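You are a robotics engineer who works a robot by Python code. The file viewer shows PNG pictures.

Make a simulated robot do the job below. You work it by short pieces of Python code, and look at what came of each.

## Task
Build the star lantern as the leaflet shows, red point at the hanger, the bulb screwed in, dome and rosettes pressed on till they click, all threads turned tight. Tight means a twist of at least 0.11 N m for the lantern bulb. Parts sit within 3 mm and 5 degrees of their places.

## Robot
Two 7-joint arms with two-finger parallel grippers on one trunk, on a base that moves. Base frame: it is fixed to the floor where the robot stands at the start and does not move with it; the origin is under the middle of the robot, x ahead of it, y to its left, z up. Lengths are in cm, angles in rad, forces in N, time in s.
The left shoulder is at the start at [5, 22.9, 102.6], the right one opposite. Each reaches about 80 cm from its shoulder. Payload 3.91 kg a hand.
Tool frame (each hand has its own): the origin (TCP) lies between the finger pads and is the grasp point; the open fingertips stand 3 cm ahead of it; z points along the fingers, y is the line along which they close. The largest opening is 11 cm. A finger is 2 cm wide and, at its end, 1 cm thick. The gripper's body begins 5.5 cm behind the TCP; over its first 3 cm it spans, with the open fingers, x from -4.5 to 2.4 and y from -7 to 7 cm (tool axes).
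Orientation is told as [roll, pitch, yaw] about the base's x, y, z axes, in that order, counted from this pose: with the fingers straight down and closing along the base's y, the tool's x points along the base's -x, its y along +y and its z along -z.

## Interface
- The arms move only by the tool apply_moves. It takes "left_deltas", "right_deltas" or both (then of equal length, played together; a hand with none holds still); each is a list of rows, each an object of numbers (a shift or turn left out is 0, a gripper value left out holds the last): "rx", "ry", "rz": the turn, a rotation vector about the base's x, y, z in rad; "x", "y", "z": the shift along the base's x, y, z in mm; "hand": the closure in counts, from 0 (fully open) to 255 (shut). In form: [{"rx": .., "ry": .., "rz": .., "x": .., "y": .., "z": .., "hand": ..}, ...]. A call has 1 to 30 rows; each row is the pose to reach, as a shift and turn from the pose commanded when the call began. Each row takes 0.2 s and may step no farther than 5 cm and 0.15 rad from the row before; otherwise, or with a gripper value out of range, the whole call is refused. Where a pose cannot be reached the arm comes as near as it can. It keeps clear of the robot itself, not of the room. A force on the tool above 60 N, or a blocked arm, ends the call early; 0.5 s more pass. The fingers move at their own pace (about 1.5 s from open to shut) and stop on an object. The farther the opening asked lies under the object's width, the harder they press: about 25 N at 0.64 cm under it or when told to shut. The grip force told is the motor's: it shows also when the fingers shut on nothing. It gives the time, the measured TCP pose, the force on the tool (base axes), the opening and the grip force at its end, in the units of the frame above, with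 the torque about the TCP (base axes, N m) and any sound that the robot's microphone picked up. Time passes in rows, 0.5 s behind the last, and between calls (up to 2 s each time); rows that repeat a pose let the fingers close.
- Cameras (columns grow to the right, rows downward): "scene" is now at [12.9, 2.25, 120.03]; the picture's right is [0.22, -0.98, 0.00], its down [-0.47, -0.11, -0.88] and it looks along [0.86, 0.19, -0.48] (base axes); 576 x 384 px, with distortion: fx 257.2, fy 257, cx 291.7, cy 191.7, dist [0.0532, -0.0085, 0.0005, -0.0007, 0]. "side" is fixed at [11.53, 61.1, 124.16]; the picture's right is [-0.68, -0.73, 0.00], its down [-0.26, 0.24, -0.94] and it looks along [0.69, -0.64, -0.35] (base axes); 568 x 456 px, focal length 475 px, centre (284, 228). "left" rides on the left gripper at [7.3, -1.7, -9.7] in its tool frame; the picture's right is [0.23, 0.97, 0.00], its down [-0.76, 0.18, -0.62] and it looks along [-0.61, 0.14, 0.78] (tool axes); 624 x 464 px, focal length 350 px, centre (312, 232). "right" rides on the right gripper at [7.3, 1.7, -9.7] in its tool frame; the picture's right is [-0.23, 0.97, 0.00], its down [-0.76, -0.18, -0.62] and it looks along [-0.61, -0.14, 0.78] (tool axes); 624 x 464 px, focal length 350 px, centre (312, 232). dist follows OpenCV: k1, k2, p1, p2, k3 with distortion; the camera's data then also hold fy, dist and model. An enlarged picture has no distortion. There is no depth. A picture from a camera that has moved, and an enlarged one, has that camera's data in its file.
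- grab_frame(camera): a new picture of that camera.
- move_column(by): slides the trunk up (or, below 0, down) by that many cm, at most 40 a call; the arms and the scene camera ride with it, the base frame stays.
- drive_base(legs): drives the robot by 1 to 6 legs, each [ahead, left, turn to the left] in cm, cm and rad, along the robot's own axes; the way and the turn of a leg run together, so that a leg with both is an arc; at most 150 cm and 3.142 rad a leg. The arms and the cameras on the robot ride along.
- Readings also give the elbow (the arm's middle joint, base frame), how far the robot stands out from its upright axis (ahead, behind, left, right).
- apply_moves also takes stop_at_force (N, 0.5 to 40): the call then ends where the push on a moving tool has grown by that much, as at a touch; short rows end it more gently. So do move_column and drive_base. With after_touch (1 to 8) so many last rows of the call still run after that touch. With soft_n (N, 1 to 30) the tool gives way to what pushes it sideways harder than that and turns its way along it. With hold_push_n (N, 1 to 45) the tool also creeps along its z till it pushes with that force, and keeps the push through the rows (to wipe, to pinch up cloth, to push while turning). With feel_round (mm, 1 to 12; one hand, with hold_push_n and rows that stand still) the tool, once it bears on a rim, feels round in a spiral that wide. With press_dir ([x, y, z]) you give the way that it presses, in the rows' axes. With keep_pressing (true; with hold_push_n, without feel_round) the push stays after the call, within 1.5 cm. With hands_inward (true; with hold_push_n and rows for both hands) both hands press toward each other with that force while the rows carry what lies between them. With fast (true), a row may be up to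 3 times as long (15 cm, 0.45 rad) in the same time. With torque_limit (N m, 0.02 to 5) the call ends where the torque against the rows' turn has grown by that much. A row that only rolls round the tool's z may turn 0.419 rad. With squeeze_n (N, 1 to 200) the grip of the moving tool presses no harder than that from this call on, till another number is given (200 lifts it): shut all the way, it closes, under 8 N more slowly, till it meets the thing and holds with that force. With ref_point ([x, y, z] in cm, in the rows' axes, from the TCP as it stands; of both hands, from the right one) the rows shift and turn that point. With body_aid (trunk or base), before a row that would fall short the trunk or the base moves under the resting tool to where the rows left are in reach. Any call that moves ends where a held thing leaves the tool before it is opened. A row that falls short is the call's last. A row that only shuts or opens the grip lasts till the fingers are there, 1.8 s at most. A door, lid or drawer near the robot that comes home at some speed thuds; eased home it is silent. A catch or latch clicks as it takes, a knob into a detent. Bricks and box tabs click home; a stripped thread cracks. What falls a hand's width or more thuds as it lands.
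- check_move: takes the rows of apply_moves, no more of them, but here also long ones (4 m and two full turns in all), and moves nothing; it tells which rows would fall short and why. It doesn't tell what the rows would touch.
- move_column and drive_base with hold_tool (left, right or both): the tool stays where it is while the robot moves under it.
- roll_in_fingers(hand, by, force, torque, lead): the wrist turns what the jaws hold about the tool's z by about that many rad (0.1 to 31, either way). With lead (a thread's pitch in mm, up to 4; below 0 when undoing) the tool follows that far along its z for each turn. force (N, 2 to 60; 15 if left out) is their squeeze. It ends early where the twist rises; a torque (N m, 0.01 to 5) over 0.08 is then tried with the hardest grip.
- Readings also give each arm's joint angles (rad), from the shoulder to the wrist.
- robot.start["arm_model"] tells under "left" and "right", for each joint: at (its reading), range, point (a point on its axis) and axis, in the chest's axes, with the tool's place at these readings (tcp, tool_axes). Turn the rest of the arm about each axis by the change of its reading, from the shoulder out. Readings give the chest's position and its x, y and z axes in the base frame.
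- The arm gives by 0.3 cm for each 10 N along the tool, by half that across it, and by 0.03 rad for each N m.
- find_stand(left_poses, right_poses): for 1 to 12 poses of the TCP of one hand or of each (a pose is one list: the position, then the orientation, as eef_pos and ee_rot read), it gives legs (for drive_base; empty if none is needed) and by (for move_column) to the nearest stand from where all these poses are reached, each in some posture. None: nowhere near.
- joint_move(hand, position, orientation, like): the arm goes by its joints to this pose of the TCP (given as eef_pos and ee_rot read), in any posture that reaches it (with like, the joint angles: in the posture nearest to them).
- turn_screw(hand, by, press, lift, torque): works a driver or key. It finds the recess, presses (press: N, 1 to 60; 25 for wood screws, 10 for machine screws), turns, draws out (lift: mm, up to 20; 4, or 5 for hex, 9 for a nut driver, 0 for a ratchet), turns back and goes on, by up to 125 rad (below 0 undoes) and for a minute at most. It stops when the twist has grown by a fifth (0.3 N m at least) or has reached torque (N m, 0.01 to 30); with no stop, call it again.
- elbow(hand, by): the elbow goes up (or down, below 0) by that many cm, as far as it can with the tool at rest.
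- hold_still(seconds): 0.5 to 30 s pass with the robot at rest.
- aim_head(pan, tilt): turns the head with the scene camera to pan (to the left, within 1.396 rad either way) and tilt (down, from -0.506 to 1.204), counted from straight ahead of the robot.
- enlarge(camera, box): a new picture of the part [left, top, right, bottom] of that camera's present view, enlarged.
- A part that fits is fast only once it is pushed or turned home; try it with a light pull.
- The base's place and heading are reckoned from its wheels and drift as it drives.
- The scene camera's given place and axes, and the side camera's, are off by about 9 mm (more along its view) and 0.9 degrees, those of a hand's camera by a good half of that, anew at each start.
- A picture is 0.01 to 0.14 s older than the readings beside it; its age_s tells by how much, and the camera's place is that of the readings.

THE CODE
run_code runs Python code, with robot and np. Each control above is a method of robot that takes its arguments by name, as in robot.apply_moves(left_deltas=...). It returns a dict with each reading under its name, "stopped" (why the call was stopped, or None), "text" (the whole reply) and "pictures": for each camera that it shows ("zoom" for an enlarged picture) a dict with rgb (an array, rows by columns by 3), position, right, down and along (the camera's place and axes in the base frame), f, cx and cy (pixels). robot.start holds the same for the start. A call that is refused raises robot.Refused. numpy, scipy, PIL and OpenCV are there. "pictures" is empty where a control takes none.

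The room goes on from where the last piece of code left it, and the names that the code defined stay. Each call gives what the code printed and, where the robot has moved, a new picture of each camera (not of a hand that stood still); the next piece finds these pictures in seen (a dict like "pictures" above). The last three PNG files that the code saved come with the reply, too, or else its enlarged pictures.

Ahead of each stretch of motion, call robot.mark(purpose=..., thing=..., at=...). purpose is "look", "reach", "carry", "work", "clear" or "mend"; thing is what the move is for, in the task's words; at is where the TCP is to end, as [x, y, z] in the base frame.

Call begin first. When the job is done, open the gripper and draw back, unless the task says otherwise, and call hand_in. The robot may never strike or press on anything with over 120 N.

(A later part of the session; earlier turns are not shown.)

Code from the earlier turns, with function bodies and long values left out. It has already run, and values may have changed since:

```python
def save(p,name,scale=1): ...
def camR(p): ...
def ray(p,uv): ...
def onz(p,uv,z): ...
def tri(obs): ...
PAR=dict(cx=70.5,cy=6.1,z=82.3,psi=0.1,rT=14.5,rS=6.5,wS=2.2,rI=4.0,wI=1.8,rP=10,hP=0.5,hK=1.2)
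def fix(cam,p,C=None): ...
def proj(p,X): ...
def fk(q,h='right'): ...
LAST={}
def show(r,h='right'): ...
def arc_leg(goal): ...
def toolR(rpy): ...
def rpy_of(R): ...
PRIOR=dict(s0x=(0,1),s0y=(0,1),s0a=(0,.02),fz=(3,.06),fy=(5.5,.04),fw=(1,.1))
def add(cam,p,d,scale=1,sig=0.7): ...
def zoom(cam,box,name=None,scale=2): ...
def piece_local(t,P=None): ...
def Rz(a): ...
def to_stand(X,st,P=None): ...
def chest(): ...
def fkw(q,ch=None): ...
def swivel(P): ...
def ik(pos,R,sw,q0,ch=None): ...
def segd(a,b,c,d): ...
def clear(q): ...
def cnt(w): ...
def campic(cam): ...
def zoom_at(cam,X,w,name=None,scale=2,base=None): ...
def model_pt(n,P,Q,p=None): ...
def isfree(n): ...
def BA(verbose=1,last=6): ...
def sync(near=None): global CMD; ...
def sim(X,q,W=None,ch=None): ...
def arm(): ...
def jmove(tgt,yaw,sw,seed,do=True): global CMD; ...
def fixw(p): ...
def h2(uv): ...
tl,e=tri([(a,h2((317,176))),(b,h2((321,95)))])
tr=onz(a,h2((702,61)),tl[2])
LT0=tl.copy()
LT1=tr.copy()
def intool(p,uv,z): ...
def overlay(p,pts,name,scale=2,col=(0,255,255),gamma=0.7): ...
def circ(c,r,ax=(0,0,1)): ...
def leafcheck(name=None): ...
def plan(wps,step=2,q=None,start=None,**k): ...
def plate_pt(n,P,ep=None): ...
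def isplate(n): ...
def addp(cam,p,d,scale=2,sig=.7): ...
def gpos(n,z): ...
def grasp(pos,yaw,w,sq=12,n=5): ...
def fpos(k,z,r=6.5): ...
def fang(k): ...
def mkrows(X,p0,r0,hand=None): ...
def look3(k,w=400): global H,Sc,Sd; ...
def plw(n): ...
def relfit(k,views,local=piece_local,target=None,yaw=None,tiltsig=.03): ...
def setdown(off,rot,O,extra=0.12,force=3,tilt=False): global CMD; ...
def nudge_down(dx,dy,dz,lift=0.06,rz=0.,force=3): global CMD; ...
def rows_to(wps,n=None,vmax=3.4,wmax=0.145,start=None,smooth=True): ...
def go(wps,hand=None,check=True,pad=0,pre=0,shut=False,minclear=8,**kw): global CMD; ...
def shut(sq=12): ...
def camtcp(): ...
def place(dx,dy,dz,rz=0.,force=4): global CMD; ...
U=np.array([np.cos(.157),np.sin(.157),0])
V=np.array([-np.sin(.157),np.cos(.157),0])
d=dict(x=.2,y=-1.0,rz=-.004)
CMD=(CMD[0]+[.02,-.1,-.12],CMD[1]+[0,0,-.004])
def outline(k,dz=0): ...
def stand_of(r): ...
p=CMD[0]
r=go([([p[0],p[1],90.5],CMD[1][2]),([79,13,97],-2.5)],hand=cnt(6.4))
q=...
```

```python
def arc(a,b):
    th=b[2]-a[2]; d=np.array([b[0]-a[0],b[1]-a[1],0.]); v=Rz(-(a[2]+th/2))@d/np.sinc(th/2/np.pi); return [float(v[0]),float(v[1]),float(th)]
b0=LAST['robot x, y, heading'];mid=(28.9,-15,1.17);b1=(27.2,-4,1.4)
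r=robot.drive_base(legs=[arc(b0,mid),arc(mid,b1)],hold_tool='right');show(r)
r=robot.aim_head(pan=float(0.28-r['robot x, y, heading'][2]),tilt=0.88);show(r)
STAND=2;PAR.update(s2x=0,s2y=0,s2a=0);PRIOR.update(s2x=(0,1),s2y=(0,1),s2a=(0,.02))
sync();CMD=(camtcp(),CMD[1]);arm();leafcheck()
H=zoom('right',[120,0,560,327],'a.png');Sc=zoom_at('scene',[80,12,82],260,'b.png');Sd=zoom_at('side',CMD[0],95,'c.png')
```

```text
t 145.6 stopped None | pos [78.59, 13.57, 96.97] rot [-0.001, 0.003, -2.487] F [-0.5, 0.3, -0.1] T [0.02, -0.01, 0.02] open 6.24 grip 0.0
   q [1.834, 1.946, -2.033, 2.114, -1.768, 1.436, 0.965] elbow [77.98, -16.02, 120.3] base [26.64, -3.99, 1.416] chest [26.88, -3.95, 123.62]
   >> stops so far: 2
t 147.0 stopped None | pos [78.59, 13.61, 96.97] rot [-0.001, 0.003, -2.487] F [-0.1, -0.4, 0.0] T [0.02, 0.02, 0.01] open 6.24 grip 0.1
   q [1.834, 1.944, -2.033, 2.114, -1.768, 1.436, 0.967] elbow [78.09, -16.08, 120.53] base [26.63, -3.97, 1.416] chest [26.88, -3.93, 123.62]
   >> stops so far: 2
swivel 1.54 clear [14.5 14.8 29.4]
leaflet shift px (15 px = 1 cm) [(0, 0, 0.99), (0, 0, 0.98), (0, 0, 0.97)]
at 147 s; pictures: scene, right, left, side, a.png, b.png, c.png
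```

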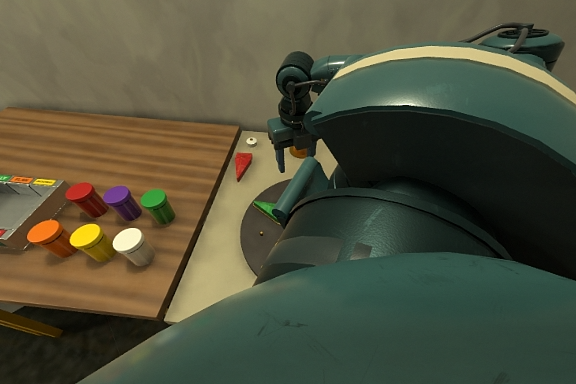

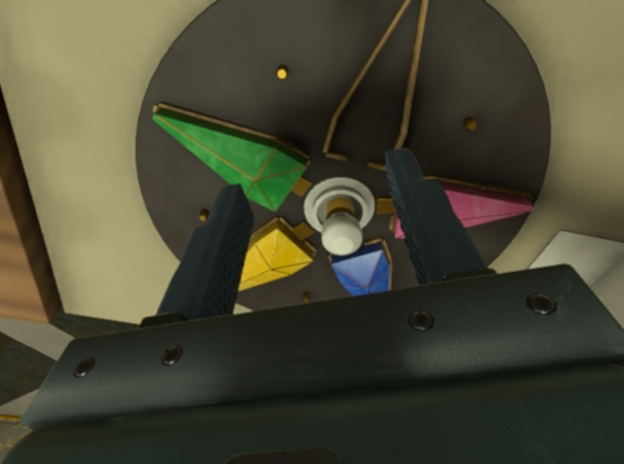

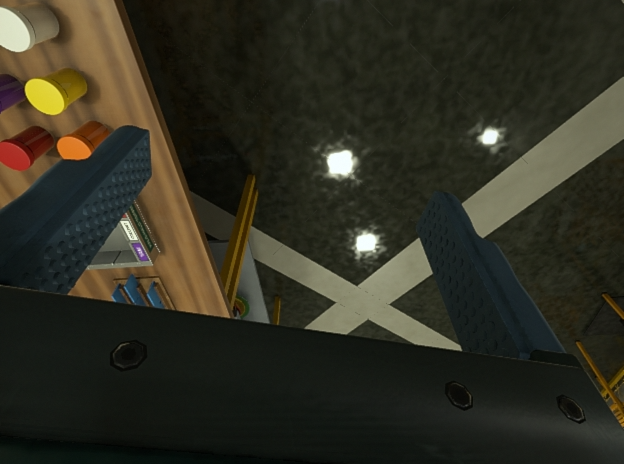

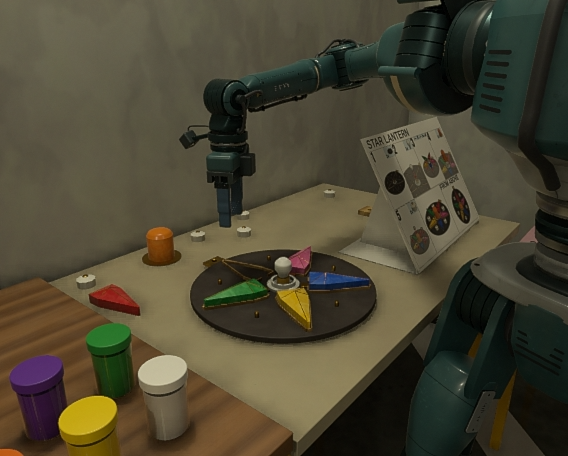

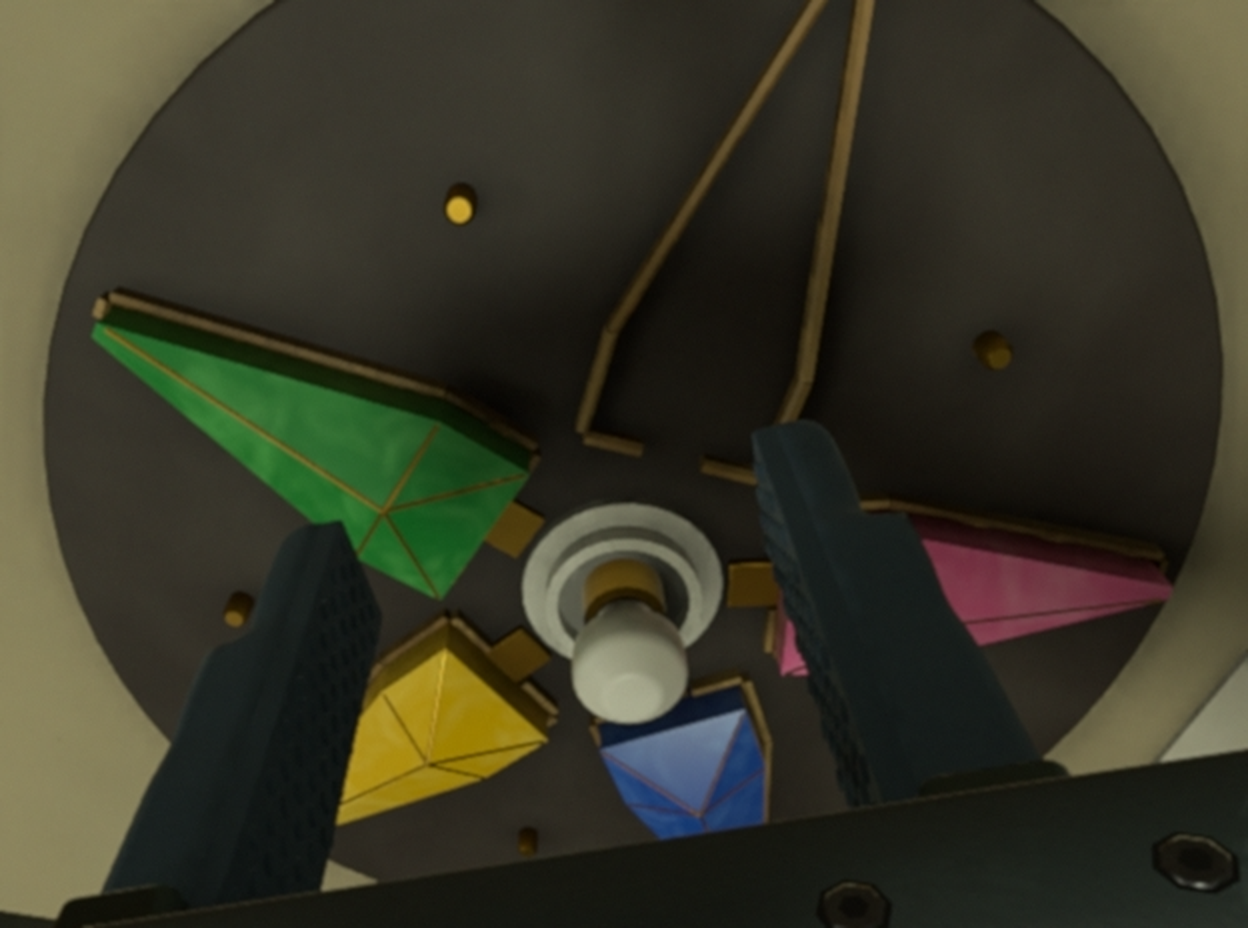

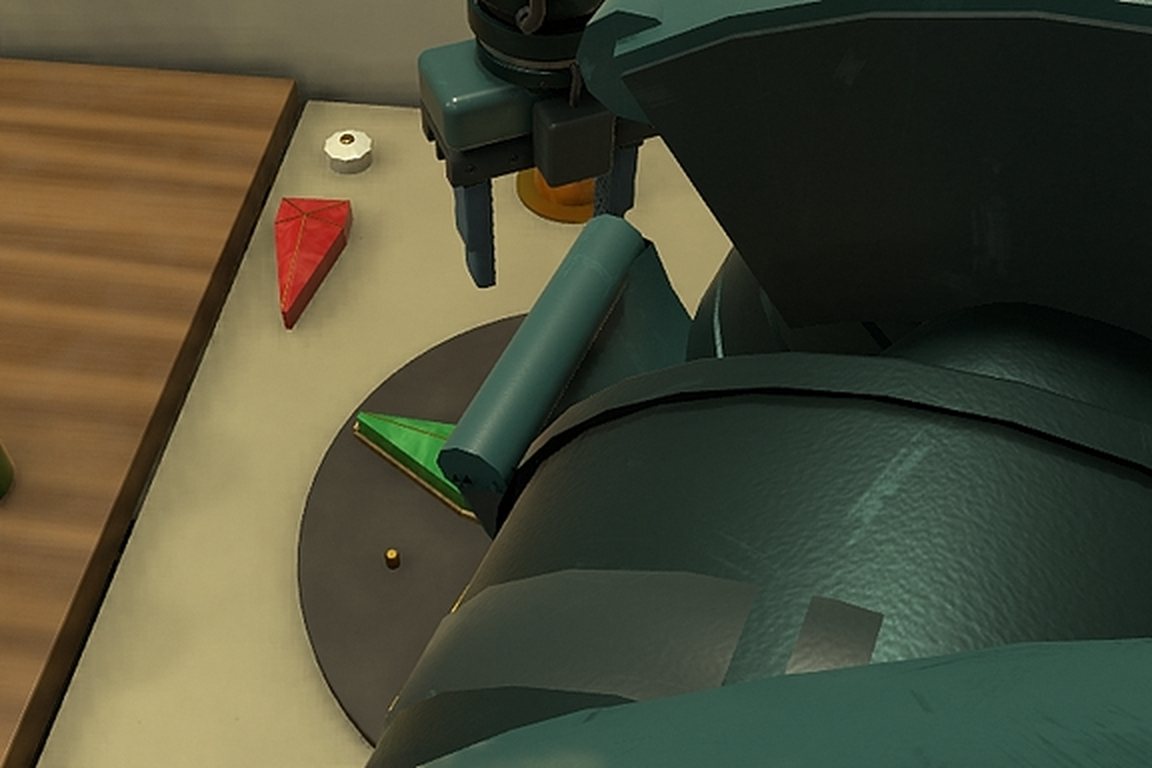

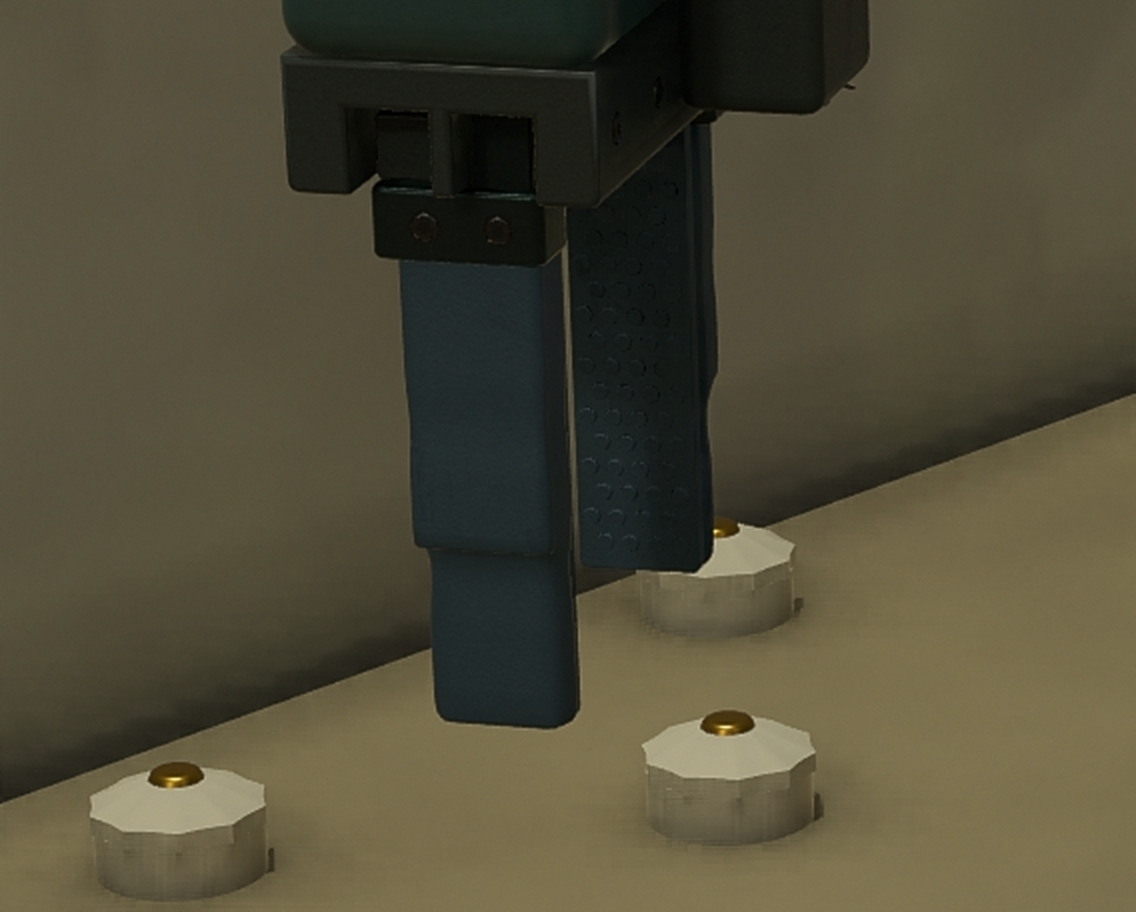

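```python
addp('right',H,dict(P0=(459,210),P4=(1000,356),P1=(233,619),P2=(528,848),T1=(99,308),SL0=(609,331),SR0=(805,382),IL0=(580,438),IL3=(747,682)),2,.7)
addp('scene',Sc,{'P1':(391,554),'T1':(356,427),'ra.R':(347,139),'red.A':(302,213),'red.cL':(350,200),'red.cR':(283,198),'red.Tb':(288,329)},2,.8)
BA()
def S(X): return to_stand(np.array(X,float),STAND)
LT0=S(tl);LT1=S(tr)
yr=PAR['reda']+PAR['s2a'];print(S(gpos('red',83.7)),yr)
q2=plan([(S(gpos('red',91))-[1.5,3,0],yr),(S(gpos('red',88)),yr),(S(gpos('red',83.7)),yr)])
g=S(gpos('red',83.7))
q3=plan([(g+[0,0,5],yr),([86,22,93],-1.6),(fpos(0,92,7.5),fang(0)),(fpos(0,89,6.55),fang(0)),(fpos(0,85.2,6.55),fang(0))],3,q=q2,start=(g,[0,0,yr]))
```

```text
cost 288.743049092919 10
cx=71.128(0.026) cy=7.447(0.024) z=81.855(0.066) psi=0.156(0.001) rT=16.466(0.013) rS=7.851(0.007) wS=2.744(0.005) rI=4.794(0.006) wI=2.728(0.005) rP=12.205(0.011) hP=0.403(0.011) hK=1.489(0.027) zt=79.954(0.069) pw=2.494(0.008) pb=2.832(0.019) pl=8.357(0.022) ph=1.740(0.023) pA=2.953(0.027) pa=0.161(0.022) hR=2.015(0.035) fw=0.977(0.014) fz=2.991(0.057) fy=5.555(0.017) redx=89.407(0.053) redy=33.816(0.043) reda=-2.928(0.003) blux=89.751(0.026) bluy=-15.497(0.030) blua=-1.566(0.003) yelx=102.390(0.031) yely=-22.011(0.033) yela=1.849(0.004) pnkx=96.051(0.025) pnky=-34.766(0.028) pnka=1.905(0.002) grnx=105.873(0.037) grny=-35.687(0.030) grna=0.133(0.003) rax=98.958(0.080) ray=34.636(0.056) rbx=104.869(0.067) rby=5.195(0.044) rcx=99.700(0.045) rcy=-4.994(0.038) rdx=110.046(0.076) rdy=-12.485(0.050) rex=108.198(0.042) rey=-45.393(0.049) s0x=-0.061(0.061) s0y=0.000(0.056) s0a=-0.011(0.001) cx1=70.849(0.028) cy1=7.501(0.026) psi1=0.156(0.001) s2x=0.039(0.087) s2y=0.087(0.095) s2a=0.008(0.002)
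left [ 0.681 -0.208  0.386] [-3.699  5.972 -0.321] [0.098 0.11  0.109 0.002 0.002 0.001]
right [-0.119 -0.15  -0.986] [-1.906 -8.828  1.679] [0.02  0.04  0.056 0.001 0.001 0.001]
scene [-0.259 -0.147 -0.134] [  4.211 -12.422  -2.175] [0.065 0.087 0.064 0.001 0.001 0.001]
side [-0.071  0.573 -0.559] [-5.961 -9.348 -1.562] [0.108 0.087 0.09  0.001 0.001 0.001]
leaf1 [ 77.91  -14.741  80.102] [0.037 0.033 0.073]
leafTL [ 73.994 -15.375 106.319] [0.066 0.039 0.133]
blk1 [ 90.868 -38.505  81.107] [0.035 0.031 0.096]
blk1b [ 90.888 -38.523  79.932] [0.038 0.033 0.099]
bulb [ 88.869 -41.318  85.098] [0.046 0.037 0.096]
blk2 [ 91.338 -43.491  79.933] [0.402 0.118 1.573]
blk3 [ 86.619 -44.199  80.81 ] [0.299 0.077 0.676]
blk4 [ 85.875 -39.244  80.992] [0.113 0.042 0.229]
scene 27 rms 0.57 worst rc.R 1.3
right 16 rms 0.62 worst pnk.T 1.2
right 1 rms 0.47 worst grn.T 0.5
right 1 rms 1.31 worst re.R 1.3
right 9 rms 1.13 worst P2@1 2.2
scene 7 rms 0.72 worst red.A 1.6
  pose right [0.027 0.014 0.013] [-0.889  1.399  0.053]
  pose right [ 0.006  0.019 -0.008] [-0.883  0.775 -1.114]
  pose right [ 0.052 -0.032 -0.019] [ 1.357  2.377 -0.183]
  pose scene [-0.007  0.002 -0.004] [ 0.127 -0.292 -0.498]
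  pose right [0.016 0.067 0.042] [-2.373  0.199  0.213]
  pose right [-0.019 -0.015  0.009] [ 0.211 -0.488 -0.372]
  pose right [-0.004  0.004 -0.006] [-0.264 -0.297 -0.119]
  pose scene [0.004 0.    0.001] [-0.052  0.416 -0.023]
[90.251 34.644 83.7  ] -2.9202217820753518
1 [79.4 15.1 96.5 -2.5] [ 1.84  1.89 -2.06  2.06 -1.75  1.41  1.  ] 0.000 [ 79. -15. 121.] sw 1.52 [15.  15.5 30.5]
3 [82.  19.8 94.9 -2.6] [ 1.85  1.7  -2.14  1.85 -1.69  1.3   1.08] 0.000 [ 81.  -9. 122.] sw 1.42 [17.5 18.5 35.8]
5 [85.  25.1 93.2 -2.8] [ 1.81  1.47 -2.2   1.58 -1.55  1.18  1.13] 0.000 [ 81.  -2. 124.] sw 1.27 [21.1 23.  41.7]
7 [88.  30.3 91.2 -2.9] [ 1.69  1.24 -2.2   1.25 -1.35  1.09  1.1 ] 0.000 [ 81.   5. 124.] sw 1.11 [24.2 27.2 47.6]
9 [90.  34.2 87.7 -2.9] [ 1.49  1.03 -2.15  0.9  -1.16  1.04  0.96] 0.000 [ 78.  10. 121.] sw 0.98 [25.8 29.7 51.9]
11 [90.3 34.6 84.3 -2.9] [ 1.36  0.95 -2.12  0.75 -1.08  1.01  0.88] 0.000 [ 77.  12. 119.] sw 0.92 [25.9 30.  52.5]
12 [90.3 34.6 83.7 -2.9] [ 1.34  0.94 -2.11  0.73 -1.07  1.    0.87] 0.000 [ 77.  13. 118.] sw 0.91 [25.9 30.  52.5]
every row is in reach
1 [90.3 34.6 85.6 -2.9] [ 1.4   0.97 -2.13  0.79 -1.1   1.02  0.91] 0.000 [ 78.  12. 119.] sw 0.94 [26.  30.  52.4]
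4 [89.4 32.2 89.5 -2.7] [ 1.58  1.14 -2.17  1.08 -1.26  1.06  0.79] 0.000 [ 80.   8. 123.] sw 1.04 [25.  28.5 49.8]
7 [88.1 28.2 90.9 -2.2] [ 1.68  1.32 -2.19  1.32 -1.41  1.09  0.48] 0.000 [ 81.   2. 124.] sw 1.14 [23.1 25.6 45.6]
10 [86.7 24.1 92.3 -1.8] [ 1.76  1.49 -2.17  1.53 -1.54  1.16  0.13] 0.000 [ 81.  -3. 123.] sw 1.25 [20.8 22.5 41.3]
13 [85.1 20.5 92.9 -1.4] [ 1.79  1.63 -2.15  1.69 -1.63  1.21 -0.25] 0.000 [ 81.  -7. 123.] sw 1.33 [18.5 19.8 37.4]
16 [83.2 17.5 92.6 -1. ] [ 1.78  1.75 -2.13  1.83 -1.7   1.23 -0.63] 0.000 [ 80. -11. 122.] sw 1.37 [16.9 17.8 33.9]
19 [81.3 14.4 92.4 -0.6] [ 1.75  1.86 -2.11  1.96 -1.77  1.25 -1.02] 0.000 [ 79. -14. 121.] sw 1.39 [15.8 16.1 30.4]
22 [79.4 11.3 92.2 -0.1] [ 1.7   1.96 -2.09  2.07 -1.82  1.24 -1.42] 0.000 [ 78. -17. 121.] sw 1.39 [15.4 14.6 26.9]
25 [77.4  9.1 89.4  0.2] [ 1.64  1.99 -2.18  2.13 -1.9   1.13 -1.67] 0.000 [ 77. -18. 122.] sw 1.30 [15.7 13.3 24.2]
28 [77.1  9.  85.2  0.2] [ 1.64  1.9  -2.34  2.05 -1.96  0.98 -1.6 ] 0.000 [ 78. -15. 122.] sw 1.17 [15.7 13.2 24.2]
at 147 s; pictures: scene, side
```

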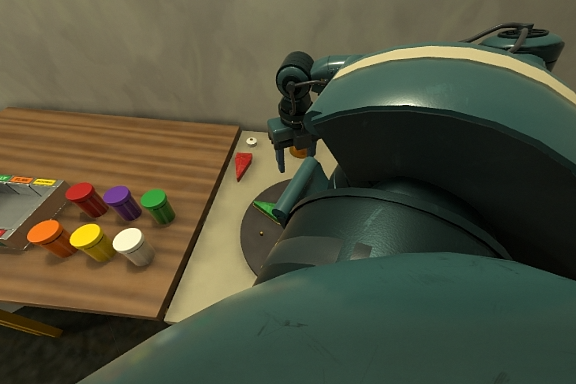

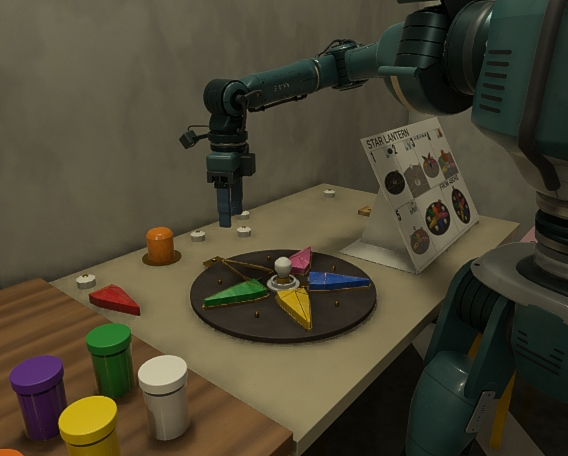

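```python
robot.mark(purpose='reach',thing='red point',at=g.tolist())
r=go([(g+[-1.5,-3,7.3],yr),(g+[0,0,3.6],yr)],hand=cnt(6.3));arm();print(camtcp(),CMD)
H=zoom('right',[62,0,562,372],'a.png');Sd=zoom_at('side',g-[0,0,2],110,'b.png')
```

```text
rows 11 sim clear [15.  15.4 30.5] end q [ 1.46  1.01 -2.14  0.85 -1.14  1.05  0.94]
t 149.8 stopped None | pos [90.15, 34.76, 87.4] rot [0.006, 0.0, -2.921] F [0.4, -0.8, -0.6] T [-0.01, -0.02, -0.01] open 6.24 grip 0.0
   q [1.422, 1.011, -2.059, 0.841, -1.194, 1.073, 0.949] elbow [77.85, 11.11, 120.18] base [26.63, -3.97, 1.416] chest [26.87, -3.94, 123.62]
   >> right joints allow a turn about the tool's z of: [2.094, -3.84]
   >> stops so far: 2
swivel 1.02 clear [25.7 29.6 52.5]
[90.134 34.609 87.421] (array([90.251, 34.644, 87.3  ]), array([ 0.  ,  0.  , -2.92]))
at 150 s; pictures: scene, right, side, a.png, b.png
```

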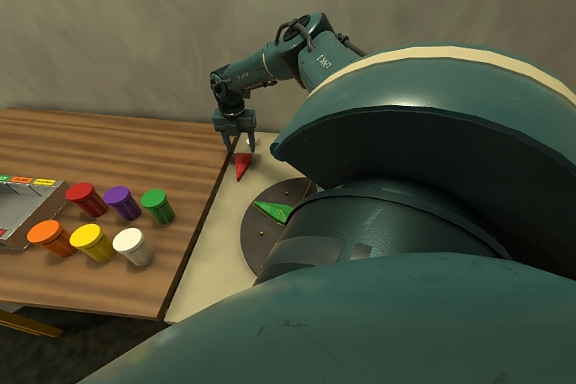

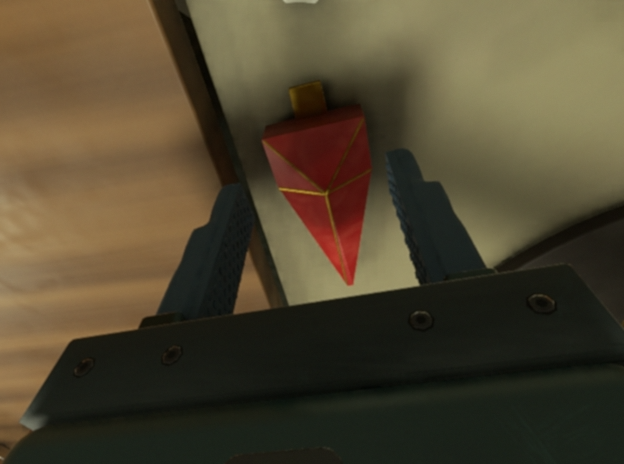

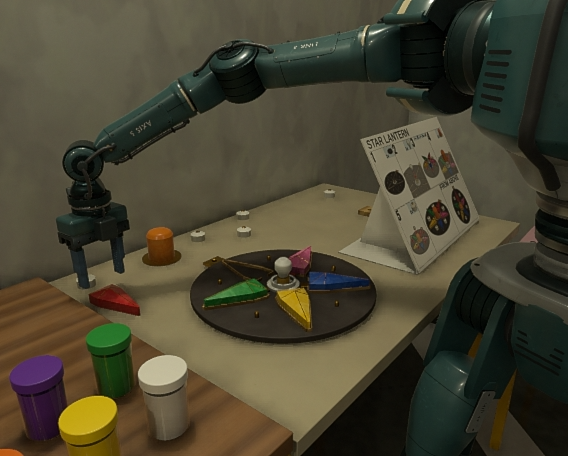

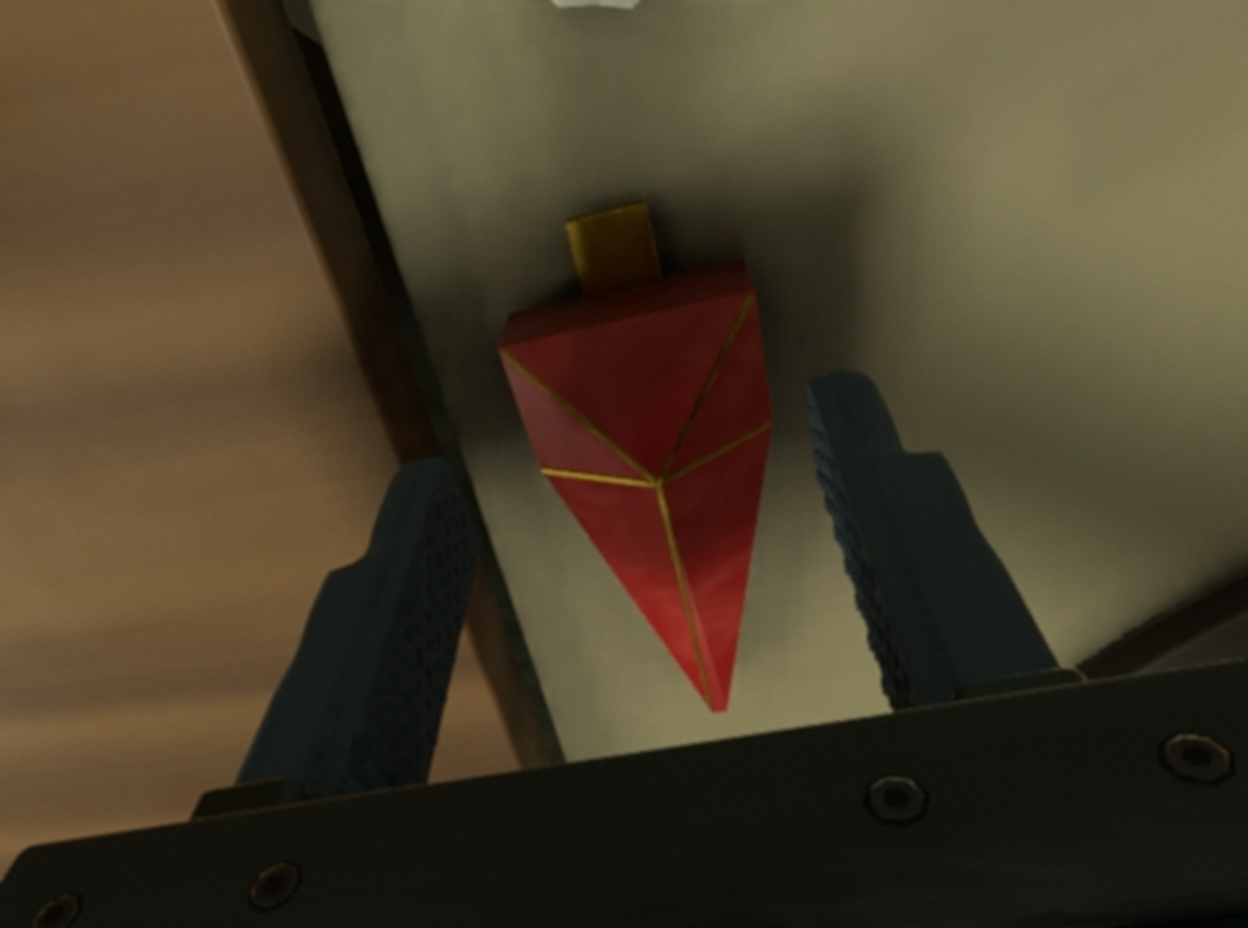

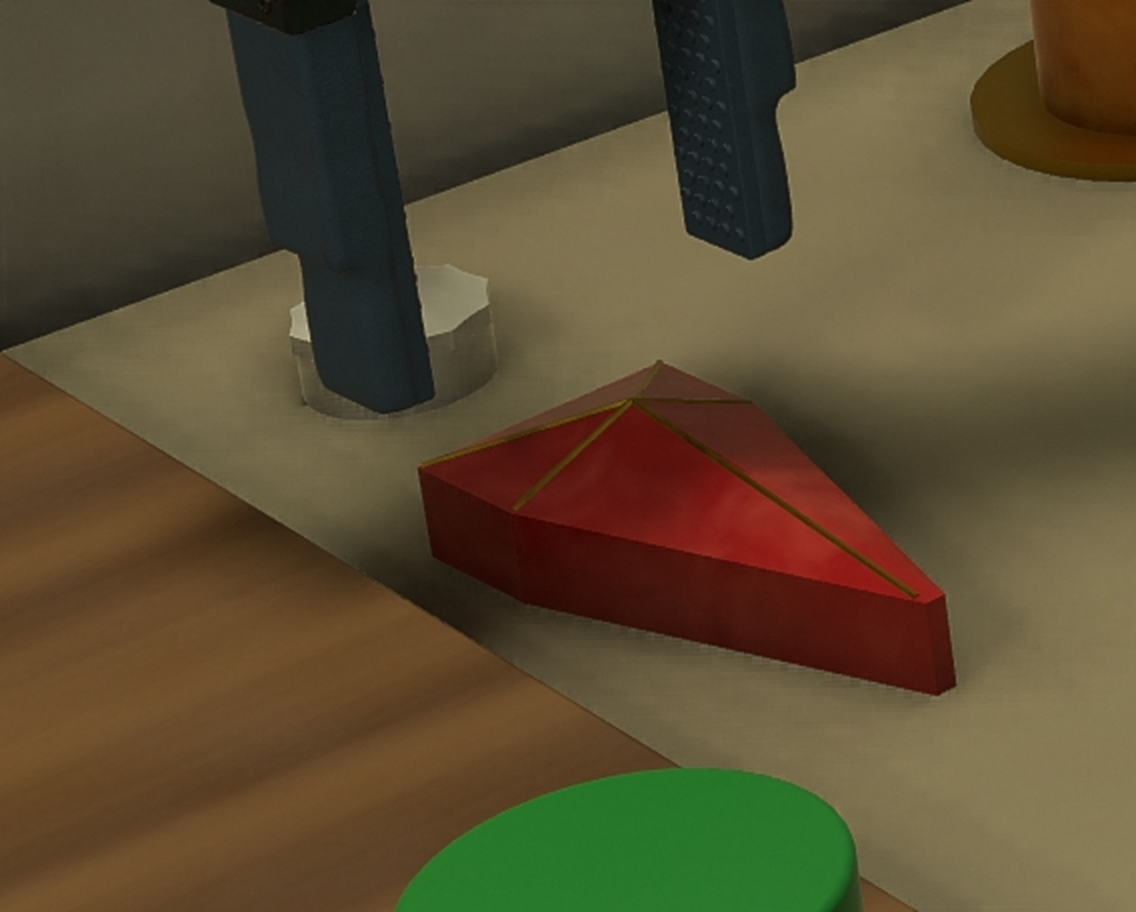

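```python
a=fixw(H);zt=PAR['zt'];cR=onz(a,h2((499,348)),zt+1.74);cL=onz(a,h2((754,290)),zt+1.74);T=onz(a,h2((718,712)),zt+1.74);m=(cR+cL)/2;gl=m+(T-m)/11.19*1.5
print(np.linalg.norm(cR-cL),np.linalg.norm(T-m),np.arctan2(*(T-m)[[1,0]]),gl,g,'wood edge',(onz(a,h2((360,370)),81.3)-g)@V)
add('right',H,{'red.cR':(499,348),'red.cL':(754,290),'red.T':(718,712),'red.A':(659,484),'red.sR':(540,471),'red.sL':(772,424)},2,.8)
assert np.linalg.norm((gl-g)[:2])<.4
g2=(gl+g)/2;g2[2]=83.68
r=go([(g2,yr)],hand=cnt(6.3),n=5,shut=True,squeeze_n=12);assert 4.7<r['right_opening']<5.1
Hg=zoom('right',[112,30,512,327]);print(camtcp())
robot.mark(purpose='carry',thing='red point',at=fpos(0,85.15,6.55).tolist())
r=go([(g2+[0,0,5],yr+.1),([86,22,93],-1.5),(fpos(0,91,8),fang(0)),(fpos(0,88.5,6.55),fang(0)),(fpos(0,86.2,6.55),fang(0))]);arm();leafcheck();print(CMD,camtcp())
H=zoom('right',[112,30,512,327],'a.png');Sd=zoom_at('side',fpos(0,82,10),100,'b.png')
```

```text
5.003294096685485 11.197291356936308 -2.9286871942883934 [90.376 34.443 81.694] [90.251 34.644 83.7  ] wood edge 5.3578095821420515
rows 5 sim clear [25.6 29.5 52.4] end q [ 1.31  0.95 -2.03  0.73 -1.13  1.02  0.88]
t 152.3 stopped None | pos [90.33, 34.63, 83.69] rot [0.006, 0.0, -2.921] F [-0.1, -0.2, 0.5] T [0.01, 0.0, 0.01] open 4.89 grip 12.3
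   q [1.3, 0.939, -2.026, 0.71, -1.133, 1.025, 0.88] elbow [77.05, 12.39, 117.61] base [26.63, -3.97, 1.416] chest [26.87, -3.93, 123.62]
   >> right joints allow a turn about the tool's z of: [2.094, -3.84]
   >> stops so far: 2
[90.321 34.626 83.711]
rows 26 sim clear [16.5 14.1 24.1] end q [ 1.53  1.89 -2.22  2.07 -1.94  0.97 -1.6 ]
t 158.0 stopped None | pos [77.28, 9.1, 86.22] rot [0.003, -0.001, 0.165] F [0.2, 0.2, -0.8] T [-0.03, -0.01, 0.01] open 4.89 grip 12.1
   q [1.484, 1.88, -2.194, 2.068, -1.934, 0.946, -1.592] elbow [78.78, -14.91, 123.13] base [26.63, -3.97, 1.416] chest [26.88, -3.93, 123.6]
   >> right joints allow a turn about the tool's z of: [5.061, -1.396]
   >> stops so far: 2
swivel 1.12 clear [17.  14.4 24.1]
leaflet shift px (15 px = 1 cm) [(0, 0, 0.98), (0, 0, 0.99), (0, 0, 0.97)]
(array([77.094,  8.969, 86.2  ]), array([0.   , 0.   , 0.164])) [77.143  9.081 86.257]
at 158 s; pictures: scene, right, side, a.png, b.png
```

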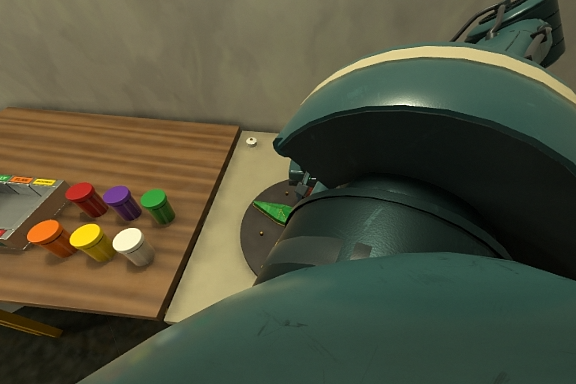

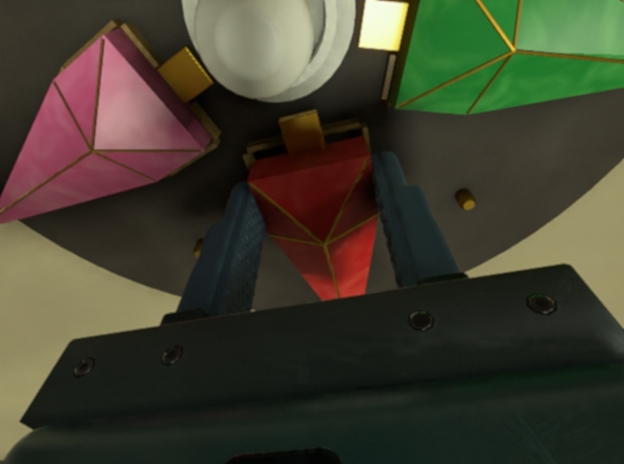

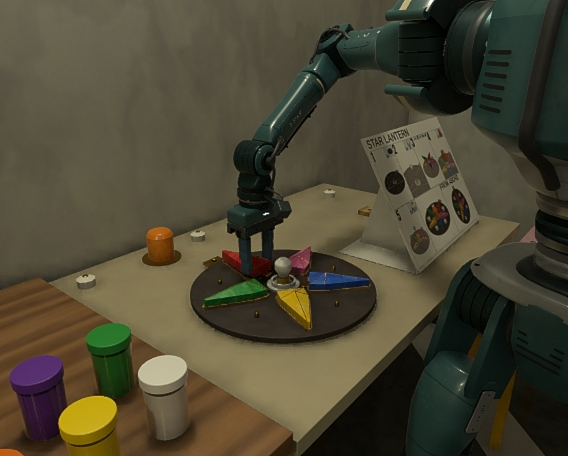

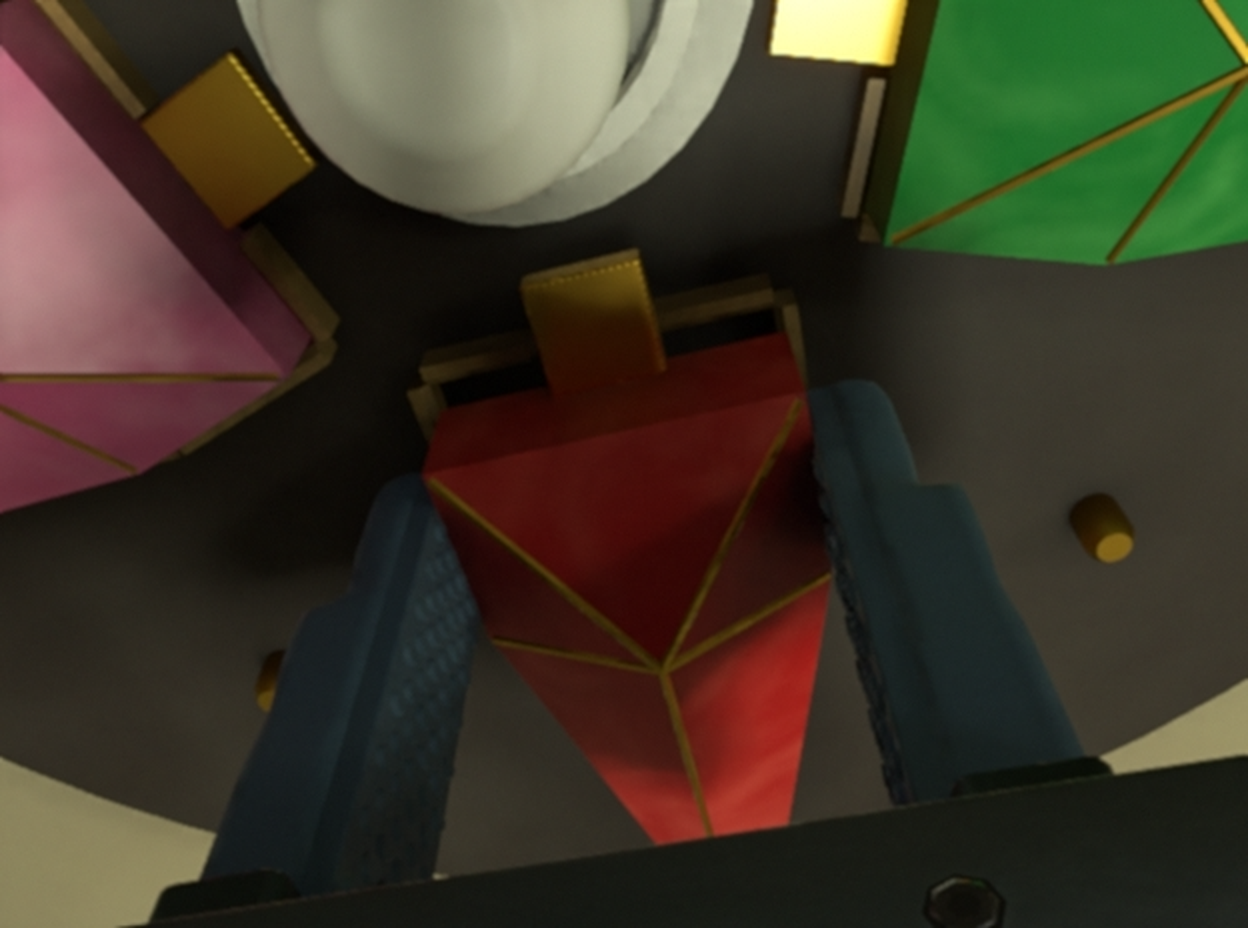

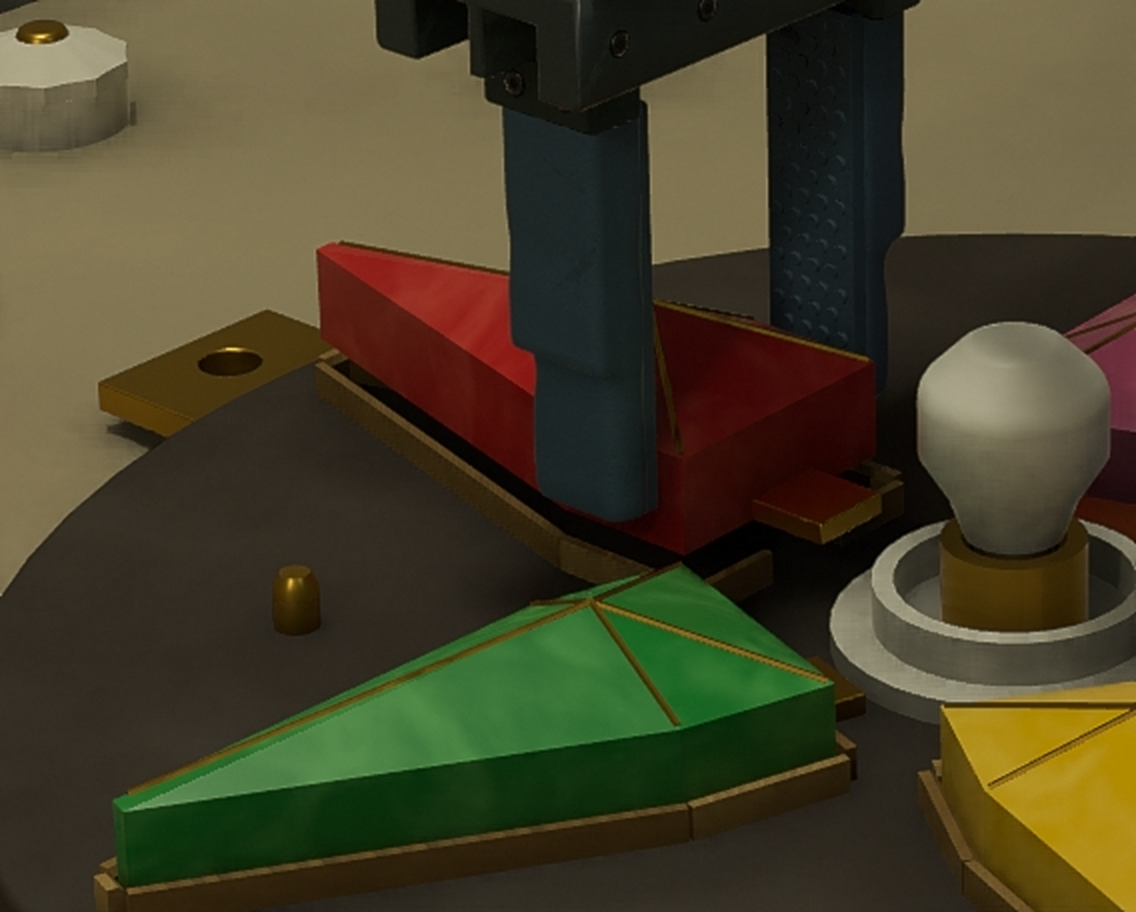

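```python
off,rot,O=relfit(0,[(H,dict(IL0=(784,294),IR0=(413,381),IL4=(331,345),SL4=(180,447),IR1=(848,230),P0=(1114,546)),dict(cL=(807,390),cR=(422,475),cLb=(789,332),cRb=(442,409),A=(663,669),sL=(833,575),sR=(490,640))),
(Sd,dict(T0=(333,355),SL0=(562,535),IR0=(900,478),P0=(296,571),T1=(104,881),SL1=(690,806),IL1=(853,753),SR2=(965,862)),dict(T=(326,247),cL=(680,457),cR=(873,360),cLb=(683,556),cRb=(874,455)))],tiltsig=.008)
```

```text
right rms 1.17 worst IL4 2.3 [0.194 0.012 0.109] [-0.248  0.515 -1.227]
side rms 1.41 worst cLb 2.8 [ 0.064  0.01  -0.051] [ 0.147 -0.83  -2.254]
offset [0.003 0.197 1.051] rot [-0.003  0.002  0.001] sd [0.022 0.017 0.026 0.005 0.004 0.003] | along,across [0.035 0.194] roll,pitch [-0.002  0.003]
at 158 s; pictures: none, as the robot has not moved
```

```python
place(-.01,-.16,1.03)
H=zoom('right',[112,30,512,327],'a.png');Sd=zoom_at('side',fpos(0,82,10),100);overlay(Sd,outline(0),'b.png')
D1=zoom_at('side',S([100.5,17,83]),70,'c.png')
```

```text
t 159.9 stopped None | pos [77.12, 8.82, 85.2] rot [0.003, -0.001, 0.165] F [-0.3, 0.1, -0.5] T [0.04, 0.01, -0.02] open 4.89 grip 11.9
   q [1.407, 1.843, -2.178, 2.053, -1.946, 0.881, -1.559] elbow [79.22, -13.93, 124.02] base [26.64, -3.97, 1.416] chest [26.87, -3.93, 123.63]
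   >> right joints allow a turn about the tool's z of: [5.061, -1.396]
   >> stops so far: 2
moved [-0.118 -0.217 -1.027]
at 160 s; pictures: scene, right, side, a.png, b.png, c.png
```

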